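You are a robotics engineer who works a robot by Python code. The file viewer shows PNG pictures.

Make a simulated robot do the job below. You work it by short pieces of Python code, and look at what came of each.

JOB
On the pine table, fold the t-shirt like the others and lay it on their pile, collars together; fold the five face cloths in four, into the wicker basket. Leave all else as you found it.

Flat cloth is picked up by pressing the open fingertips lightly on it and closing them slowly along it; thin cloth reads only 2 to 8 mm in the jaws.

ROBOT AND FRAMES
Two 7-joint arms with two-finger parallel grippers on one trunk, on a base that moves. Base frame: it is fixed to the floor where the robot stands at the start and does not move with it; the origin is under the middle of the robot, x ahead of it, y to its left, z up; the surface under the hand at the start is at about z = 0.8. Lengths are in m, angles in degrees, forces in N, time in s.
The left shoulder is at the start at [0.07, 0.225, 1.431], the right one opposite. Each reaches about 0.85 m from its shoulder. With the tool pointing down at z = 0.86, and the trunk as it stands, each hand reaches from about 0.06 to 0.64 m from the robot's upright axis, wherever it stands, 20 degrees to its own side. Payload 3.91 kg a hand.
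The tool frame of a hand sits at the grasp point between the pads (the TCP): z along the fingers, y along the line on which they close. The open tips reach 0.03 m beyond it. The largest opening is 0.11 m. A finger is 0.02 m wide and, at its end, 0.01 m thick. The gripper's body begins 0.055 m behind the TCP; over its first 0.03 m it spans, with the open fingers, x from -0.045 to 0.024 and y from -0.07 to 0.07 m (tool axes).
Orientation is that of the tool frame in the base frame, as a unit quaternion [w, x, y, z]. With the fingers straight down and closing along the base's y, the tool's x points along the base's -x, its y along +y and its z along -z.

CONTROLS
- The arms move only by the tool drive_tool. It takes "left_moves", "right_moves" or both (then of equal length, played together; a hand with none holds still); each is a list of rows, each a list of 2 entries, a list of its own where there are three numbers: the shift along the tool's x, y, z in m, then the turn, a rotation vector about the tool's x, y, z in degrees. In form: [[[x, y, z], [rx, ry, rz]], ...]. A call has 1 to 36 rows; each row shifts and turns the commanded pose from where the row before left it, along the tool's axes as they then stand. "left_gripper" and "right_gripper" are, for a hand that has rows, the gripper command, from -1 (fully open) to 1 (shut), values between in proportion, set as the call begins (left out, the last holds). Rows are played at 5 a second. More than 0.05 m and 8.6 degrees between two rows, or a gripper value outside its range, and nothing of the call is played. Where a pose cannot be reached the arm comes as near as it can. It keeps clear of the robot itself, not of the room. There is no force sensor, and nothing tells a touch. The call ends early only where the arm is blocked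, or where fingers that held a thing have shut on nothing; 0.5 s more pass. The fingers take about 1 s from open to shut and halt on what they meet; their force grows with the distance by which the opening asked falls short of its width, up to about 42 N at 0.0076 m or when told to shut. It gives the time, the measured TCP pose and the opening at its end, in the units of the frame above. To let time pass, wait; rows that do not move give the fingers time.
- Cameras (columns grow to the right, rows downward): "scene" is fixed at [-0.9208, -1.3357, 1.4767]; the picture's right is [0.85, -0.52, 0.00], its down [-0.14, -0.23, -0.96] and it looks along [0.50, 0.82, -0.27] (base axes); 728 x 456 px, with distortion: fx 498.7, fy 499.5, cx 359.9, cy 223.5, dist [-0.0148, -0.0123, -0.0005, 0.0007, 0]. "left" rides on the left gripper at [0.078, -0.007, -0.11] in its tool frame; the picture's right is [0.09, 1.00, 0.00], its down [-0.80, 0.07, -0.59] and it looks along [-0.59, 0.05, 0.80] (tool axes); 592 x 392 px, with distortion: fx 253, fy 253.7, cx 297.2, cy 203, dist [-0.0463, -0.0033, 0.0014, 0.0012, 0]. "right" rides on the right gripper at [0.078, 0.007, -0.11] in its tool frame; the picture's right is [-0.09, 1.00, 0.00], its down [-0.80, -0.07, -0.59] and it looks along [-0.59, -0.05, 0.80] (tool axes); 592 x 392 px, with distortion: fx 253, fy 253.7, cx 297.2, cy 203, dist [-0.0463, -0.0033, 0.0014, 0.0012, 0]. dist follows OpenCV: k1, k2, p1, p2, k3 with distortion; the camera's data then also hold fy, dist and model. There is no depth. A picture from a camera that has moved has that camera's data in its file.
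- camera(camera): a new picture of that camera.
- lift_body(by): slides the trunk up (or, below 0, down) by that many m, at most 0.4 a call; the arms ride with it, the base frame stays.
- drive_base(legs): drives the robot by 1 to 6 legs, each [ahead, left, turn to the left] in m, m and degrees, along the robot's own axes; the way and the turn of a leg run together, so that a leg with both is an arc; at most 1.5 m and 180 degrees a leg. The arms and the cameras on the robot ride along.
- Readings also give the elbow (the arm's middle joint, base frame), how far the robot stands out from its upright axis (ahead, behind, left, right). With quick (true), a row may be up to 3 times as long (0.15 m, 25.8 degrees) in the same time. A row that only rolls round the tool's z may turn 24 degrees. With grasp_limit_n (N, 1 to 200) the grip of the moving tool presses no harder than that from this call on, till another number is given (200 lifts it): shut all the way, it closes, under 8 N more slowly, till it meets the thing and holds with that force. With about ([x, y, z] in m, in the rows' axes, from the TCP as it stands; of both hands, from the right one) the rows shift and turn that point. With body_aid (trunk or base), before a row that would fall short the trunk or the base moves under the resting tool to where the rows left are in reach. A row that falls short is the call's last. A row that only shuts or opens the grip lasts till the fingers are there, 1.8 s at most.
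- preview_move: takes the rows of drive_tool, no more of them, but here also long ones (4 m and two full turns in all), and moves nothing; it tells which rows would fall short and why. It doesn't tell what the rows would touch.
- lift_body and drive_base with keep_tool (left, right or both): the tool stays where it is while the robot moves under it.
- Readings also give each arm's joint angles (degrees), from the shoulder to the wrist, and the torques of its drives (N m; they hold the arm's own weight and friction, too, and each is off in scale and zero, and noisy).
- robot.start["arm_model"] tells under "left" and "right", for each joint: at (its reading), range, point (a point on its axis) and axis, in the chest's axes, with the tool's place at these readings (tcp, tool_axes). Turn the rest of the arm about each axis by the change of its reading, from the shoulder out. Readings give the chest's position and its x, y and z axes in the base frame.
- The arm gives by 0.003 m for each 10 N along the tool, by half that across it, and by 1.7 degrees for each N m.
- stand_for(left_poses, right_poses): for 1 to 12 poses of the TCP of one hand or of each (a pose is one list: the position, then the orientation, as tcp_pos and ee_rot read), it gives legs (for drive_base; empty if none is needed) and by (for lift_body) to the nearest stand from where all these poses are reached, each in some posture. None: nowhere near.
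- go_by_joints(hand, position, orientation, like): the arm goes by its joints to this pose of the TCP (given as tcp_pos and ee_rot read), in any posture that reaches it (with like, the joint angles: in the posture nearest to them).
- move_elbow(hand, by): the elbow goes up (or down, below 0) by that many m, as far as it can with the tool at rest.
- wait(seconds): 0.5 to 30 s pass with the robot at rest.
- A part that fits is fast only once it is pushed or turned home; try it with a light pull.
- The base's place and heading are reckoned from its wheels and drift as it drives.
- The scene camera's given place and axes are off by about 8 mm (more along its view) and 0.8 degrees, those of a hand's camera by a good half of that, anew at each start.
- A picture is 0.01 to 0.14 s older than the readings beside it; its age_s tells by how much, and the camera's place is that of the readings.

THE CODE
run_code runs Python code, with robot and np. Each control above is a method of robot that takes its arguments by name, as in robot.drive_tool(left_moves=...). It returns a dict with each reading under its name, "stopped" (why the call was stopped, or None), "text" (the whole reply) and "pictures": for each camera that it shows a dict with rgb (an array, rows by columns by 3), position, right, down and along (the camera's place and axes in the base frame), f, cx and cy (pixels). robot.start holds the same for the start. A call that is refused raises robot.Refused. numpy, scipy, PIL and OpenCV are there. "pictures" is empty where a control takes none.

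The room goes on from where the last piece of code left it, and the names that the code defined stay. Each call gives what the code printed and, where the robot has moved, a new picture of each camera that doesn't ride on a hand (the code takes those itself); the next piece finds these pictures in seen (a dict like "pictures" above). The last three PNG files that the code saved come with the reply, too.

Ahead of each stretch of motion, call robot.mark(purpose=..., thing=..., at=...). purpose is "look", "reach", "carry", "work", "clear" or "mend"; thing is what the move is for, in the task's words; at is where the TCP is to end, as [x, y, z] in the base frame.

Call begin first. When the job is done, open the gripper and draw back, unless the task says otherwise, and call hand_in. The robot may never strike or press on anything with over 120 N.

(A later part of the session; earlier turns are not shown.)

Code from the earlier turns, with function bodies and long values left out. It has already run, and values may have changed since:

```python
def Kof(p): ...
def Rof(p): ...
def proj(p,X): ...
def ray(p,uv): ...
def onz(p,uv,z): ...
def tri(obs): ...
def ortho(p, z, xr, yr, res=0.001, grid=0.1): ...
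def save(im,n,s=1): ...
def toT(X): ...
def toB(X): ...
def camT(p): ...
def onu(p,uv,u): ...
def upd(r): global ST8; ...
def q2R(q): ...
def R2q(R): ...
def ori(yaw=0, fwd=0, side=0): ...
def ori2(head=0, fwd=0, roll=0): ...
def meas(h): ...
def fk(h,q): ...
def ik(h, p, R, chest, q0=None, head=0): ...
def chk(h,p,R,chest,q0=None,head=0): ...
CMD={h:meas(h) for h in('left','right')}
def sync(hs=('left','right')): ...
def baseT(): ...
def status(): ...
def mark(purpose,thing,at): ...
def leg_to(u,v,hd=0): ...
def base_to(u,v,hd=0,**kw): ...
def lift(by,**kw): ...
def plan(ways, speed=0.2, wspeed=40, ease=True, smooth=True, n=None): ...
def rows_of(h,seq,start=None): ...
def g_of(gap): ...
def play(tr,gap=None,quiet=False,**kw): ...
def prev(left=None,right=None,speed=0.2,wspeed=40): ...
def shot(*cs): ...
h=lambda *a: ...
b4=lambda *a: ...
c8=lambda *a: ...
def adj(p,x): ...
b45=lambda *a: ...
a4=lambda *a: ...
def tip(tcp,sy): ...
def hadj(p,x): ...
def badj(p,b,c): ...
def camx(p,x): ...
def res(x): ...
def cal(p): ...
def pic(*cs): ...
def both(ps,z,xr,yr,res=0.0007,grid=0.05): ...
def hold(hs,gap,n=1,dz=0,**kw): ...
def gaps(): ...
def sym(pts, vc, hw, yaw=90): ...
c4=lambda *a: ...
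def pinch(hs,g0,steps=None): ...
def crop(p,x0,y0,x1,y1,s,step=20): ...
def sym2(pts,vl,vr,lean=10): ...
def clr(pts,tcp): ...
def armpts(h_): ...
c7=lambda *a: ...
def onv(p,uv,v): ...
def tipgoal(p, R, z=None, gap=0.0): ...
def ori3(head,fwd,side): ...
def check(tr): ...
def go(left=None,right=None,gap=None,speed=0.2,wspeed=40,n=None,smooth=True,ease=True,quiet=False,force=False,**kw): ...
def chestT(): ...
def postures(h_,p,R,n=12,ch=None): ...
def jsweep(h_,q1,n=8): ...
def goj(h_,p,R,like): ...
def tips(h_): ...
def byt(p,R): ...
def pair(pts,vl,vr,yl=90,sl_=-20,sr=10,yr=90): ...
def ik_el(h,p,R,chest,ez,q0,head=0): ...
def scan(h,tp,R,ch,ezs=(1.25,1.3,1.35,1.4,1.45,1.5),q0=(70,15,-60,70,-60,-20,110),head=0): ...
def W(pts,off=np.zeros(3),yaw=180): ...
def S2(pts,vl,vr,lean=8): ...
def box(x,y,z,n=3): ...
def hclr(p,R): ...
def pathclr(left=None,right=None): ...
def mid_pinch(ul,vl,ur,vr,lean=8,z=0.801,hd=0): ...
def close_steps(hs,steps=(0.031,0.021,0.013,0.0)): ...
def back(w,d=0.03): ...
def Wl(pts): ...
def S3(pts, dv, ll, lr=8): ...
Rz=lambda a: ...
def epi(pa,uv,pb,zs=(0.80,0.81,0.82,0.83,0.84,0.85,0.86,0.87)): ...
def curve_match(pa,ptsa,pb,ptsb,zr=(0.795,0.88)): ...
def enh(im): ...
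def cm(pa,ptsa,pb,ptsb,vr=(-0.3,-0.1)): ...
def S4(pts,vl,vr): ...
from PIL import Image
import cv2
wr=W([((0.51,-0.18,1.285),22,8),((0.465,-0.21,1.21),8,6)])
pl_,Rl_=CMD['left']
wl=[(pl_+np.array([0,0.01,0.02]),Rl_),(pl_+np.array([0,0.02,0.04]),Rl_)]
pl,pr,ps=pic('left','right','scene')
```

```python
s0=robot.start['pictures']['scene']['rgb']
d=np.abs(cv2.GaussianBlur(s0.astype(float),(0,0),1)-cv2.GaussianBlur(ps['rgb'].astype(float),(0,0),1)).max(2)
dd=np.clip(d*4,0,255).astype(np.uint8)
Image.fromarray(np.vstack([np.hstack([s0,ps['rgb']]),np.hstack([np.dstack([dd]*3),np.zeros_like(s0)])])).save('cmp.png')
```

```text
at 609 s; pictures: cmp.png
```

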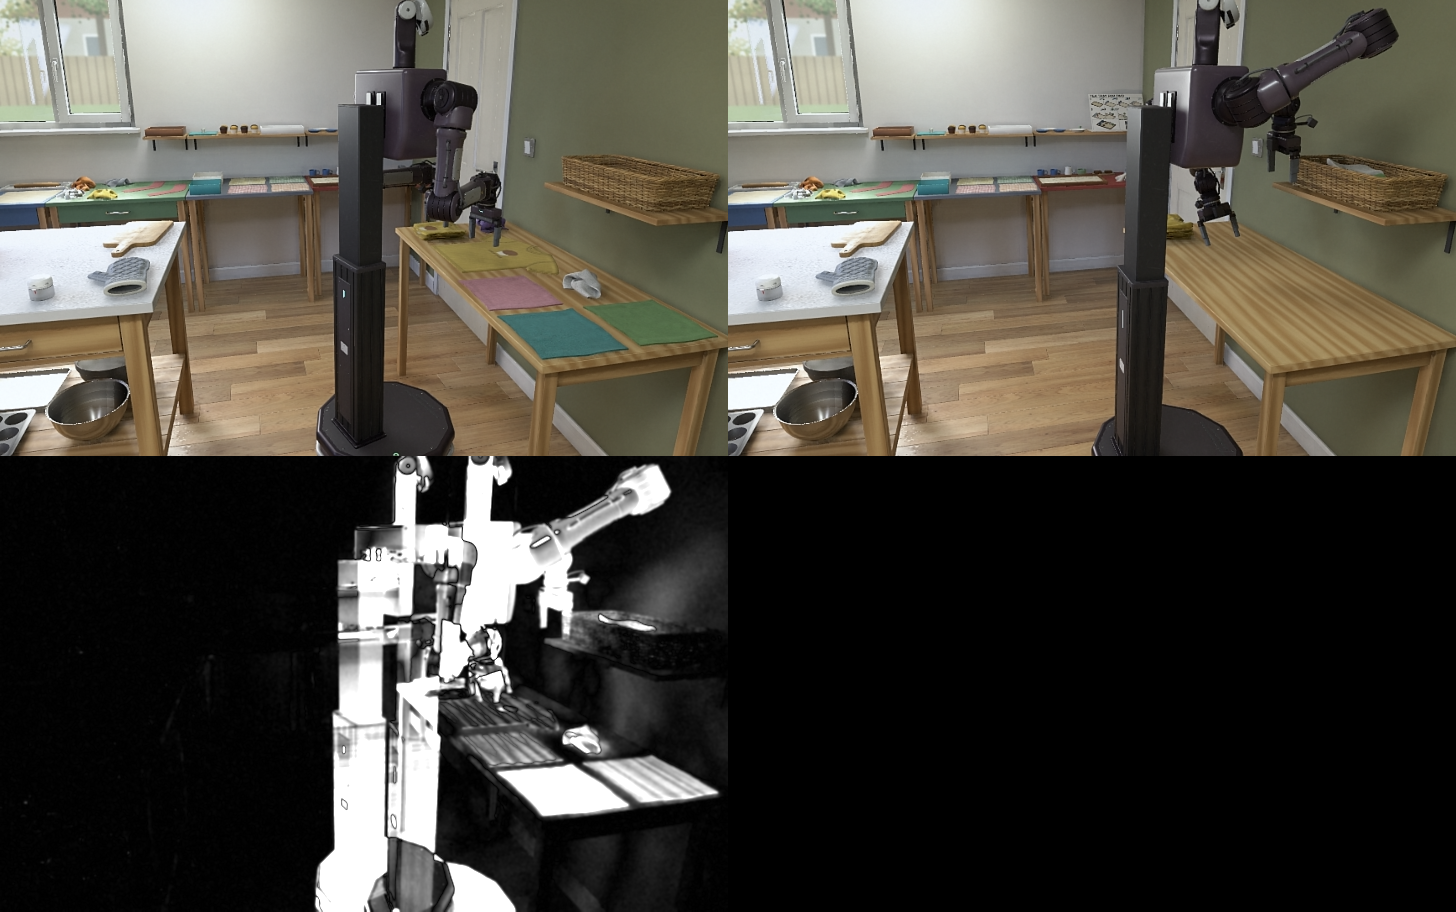

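Request:
hand_in()

```text
Handed in.
```

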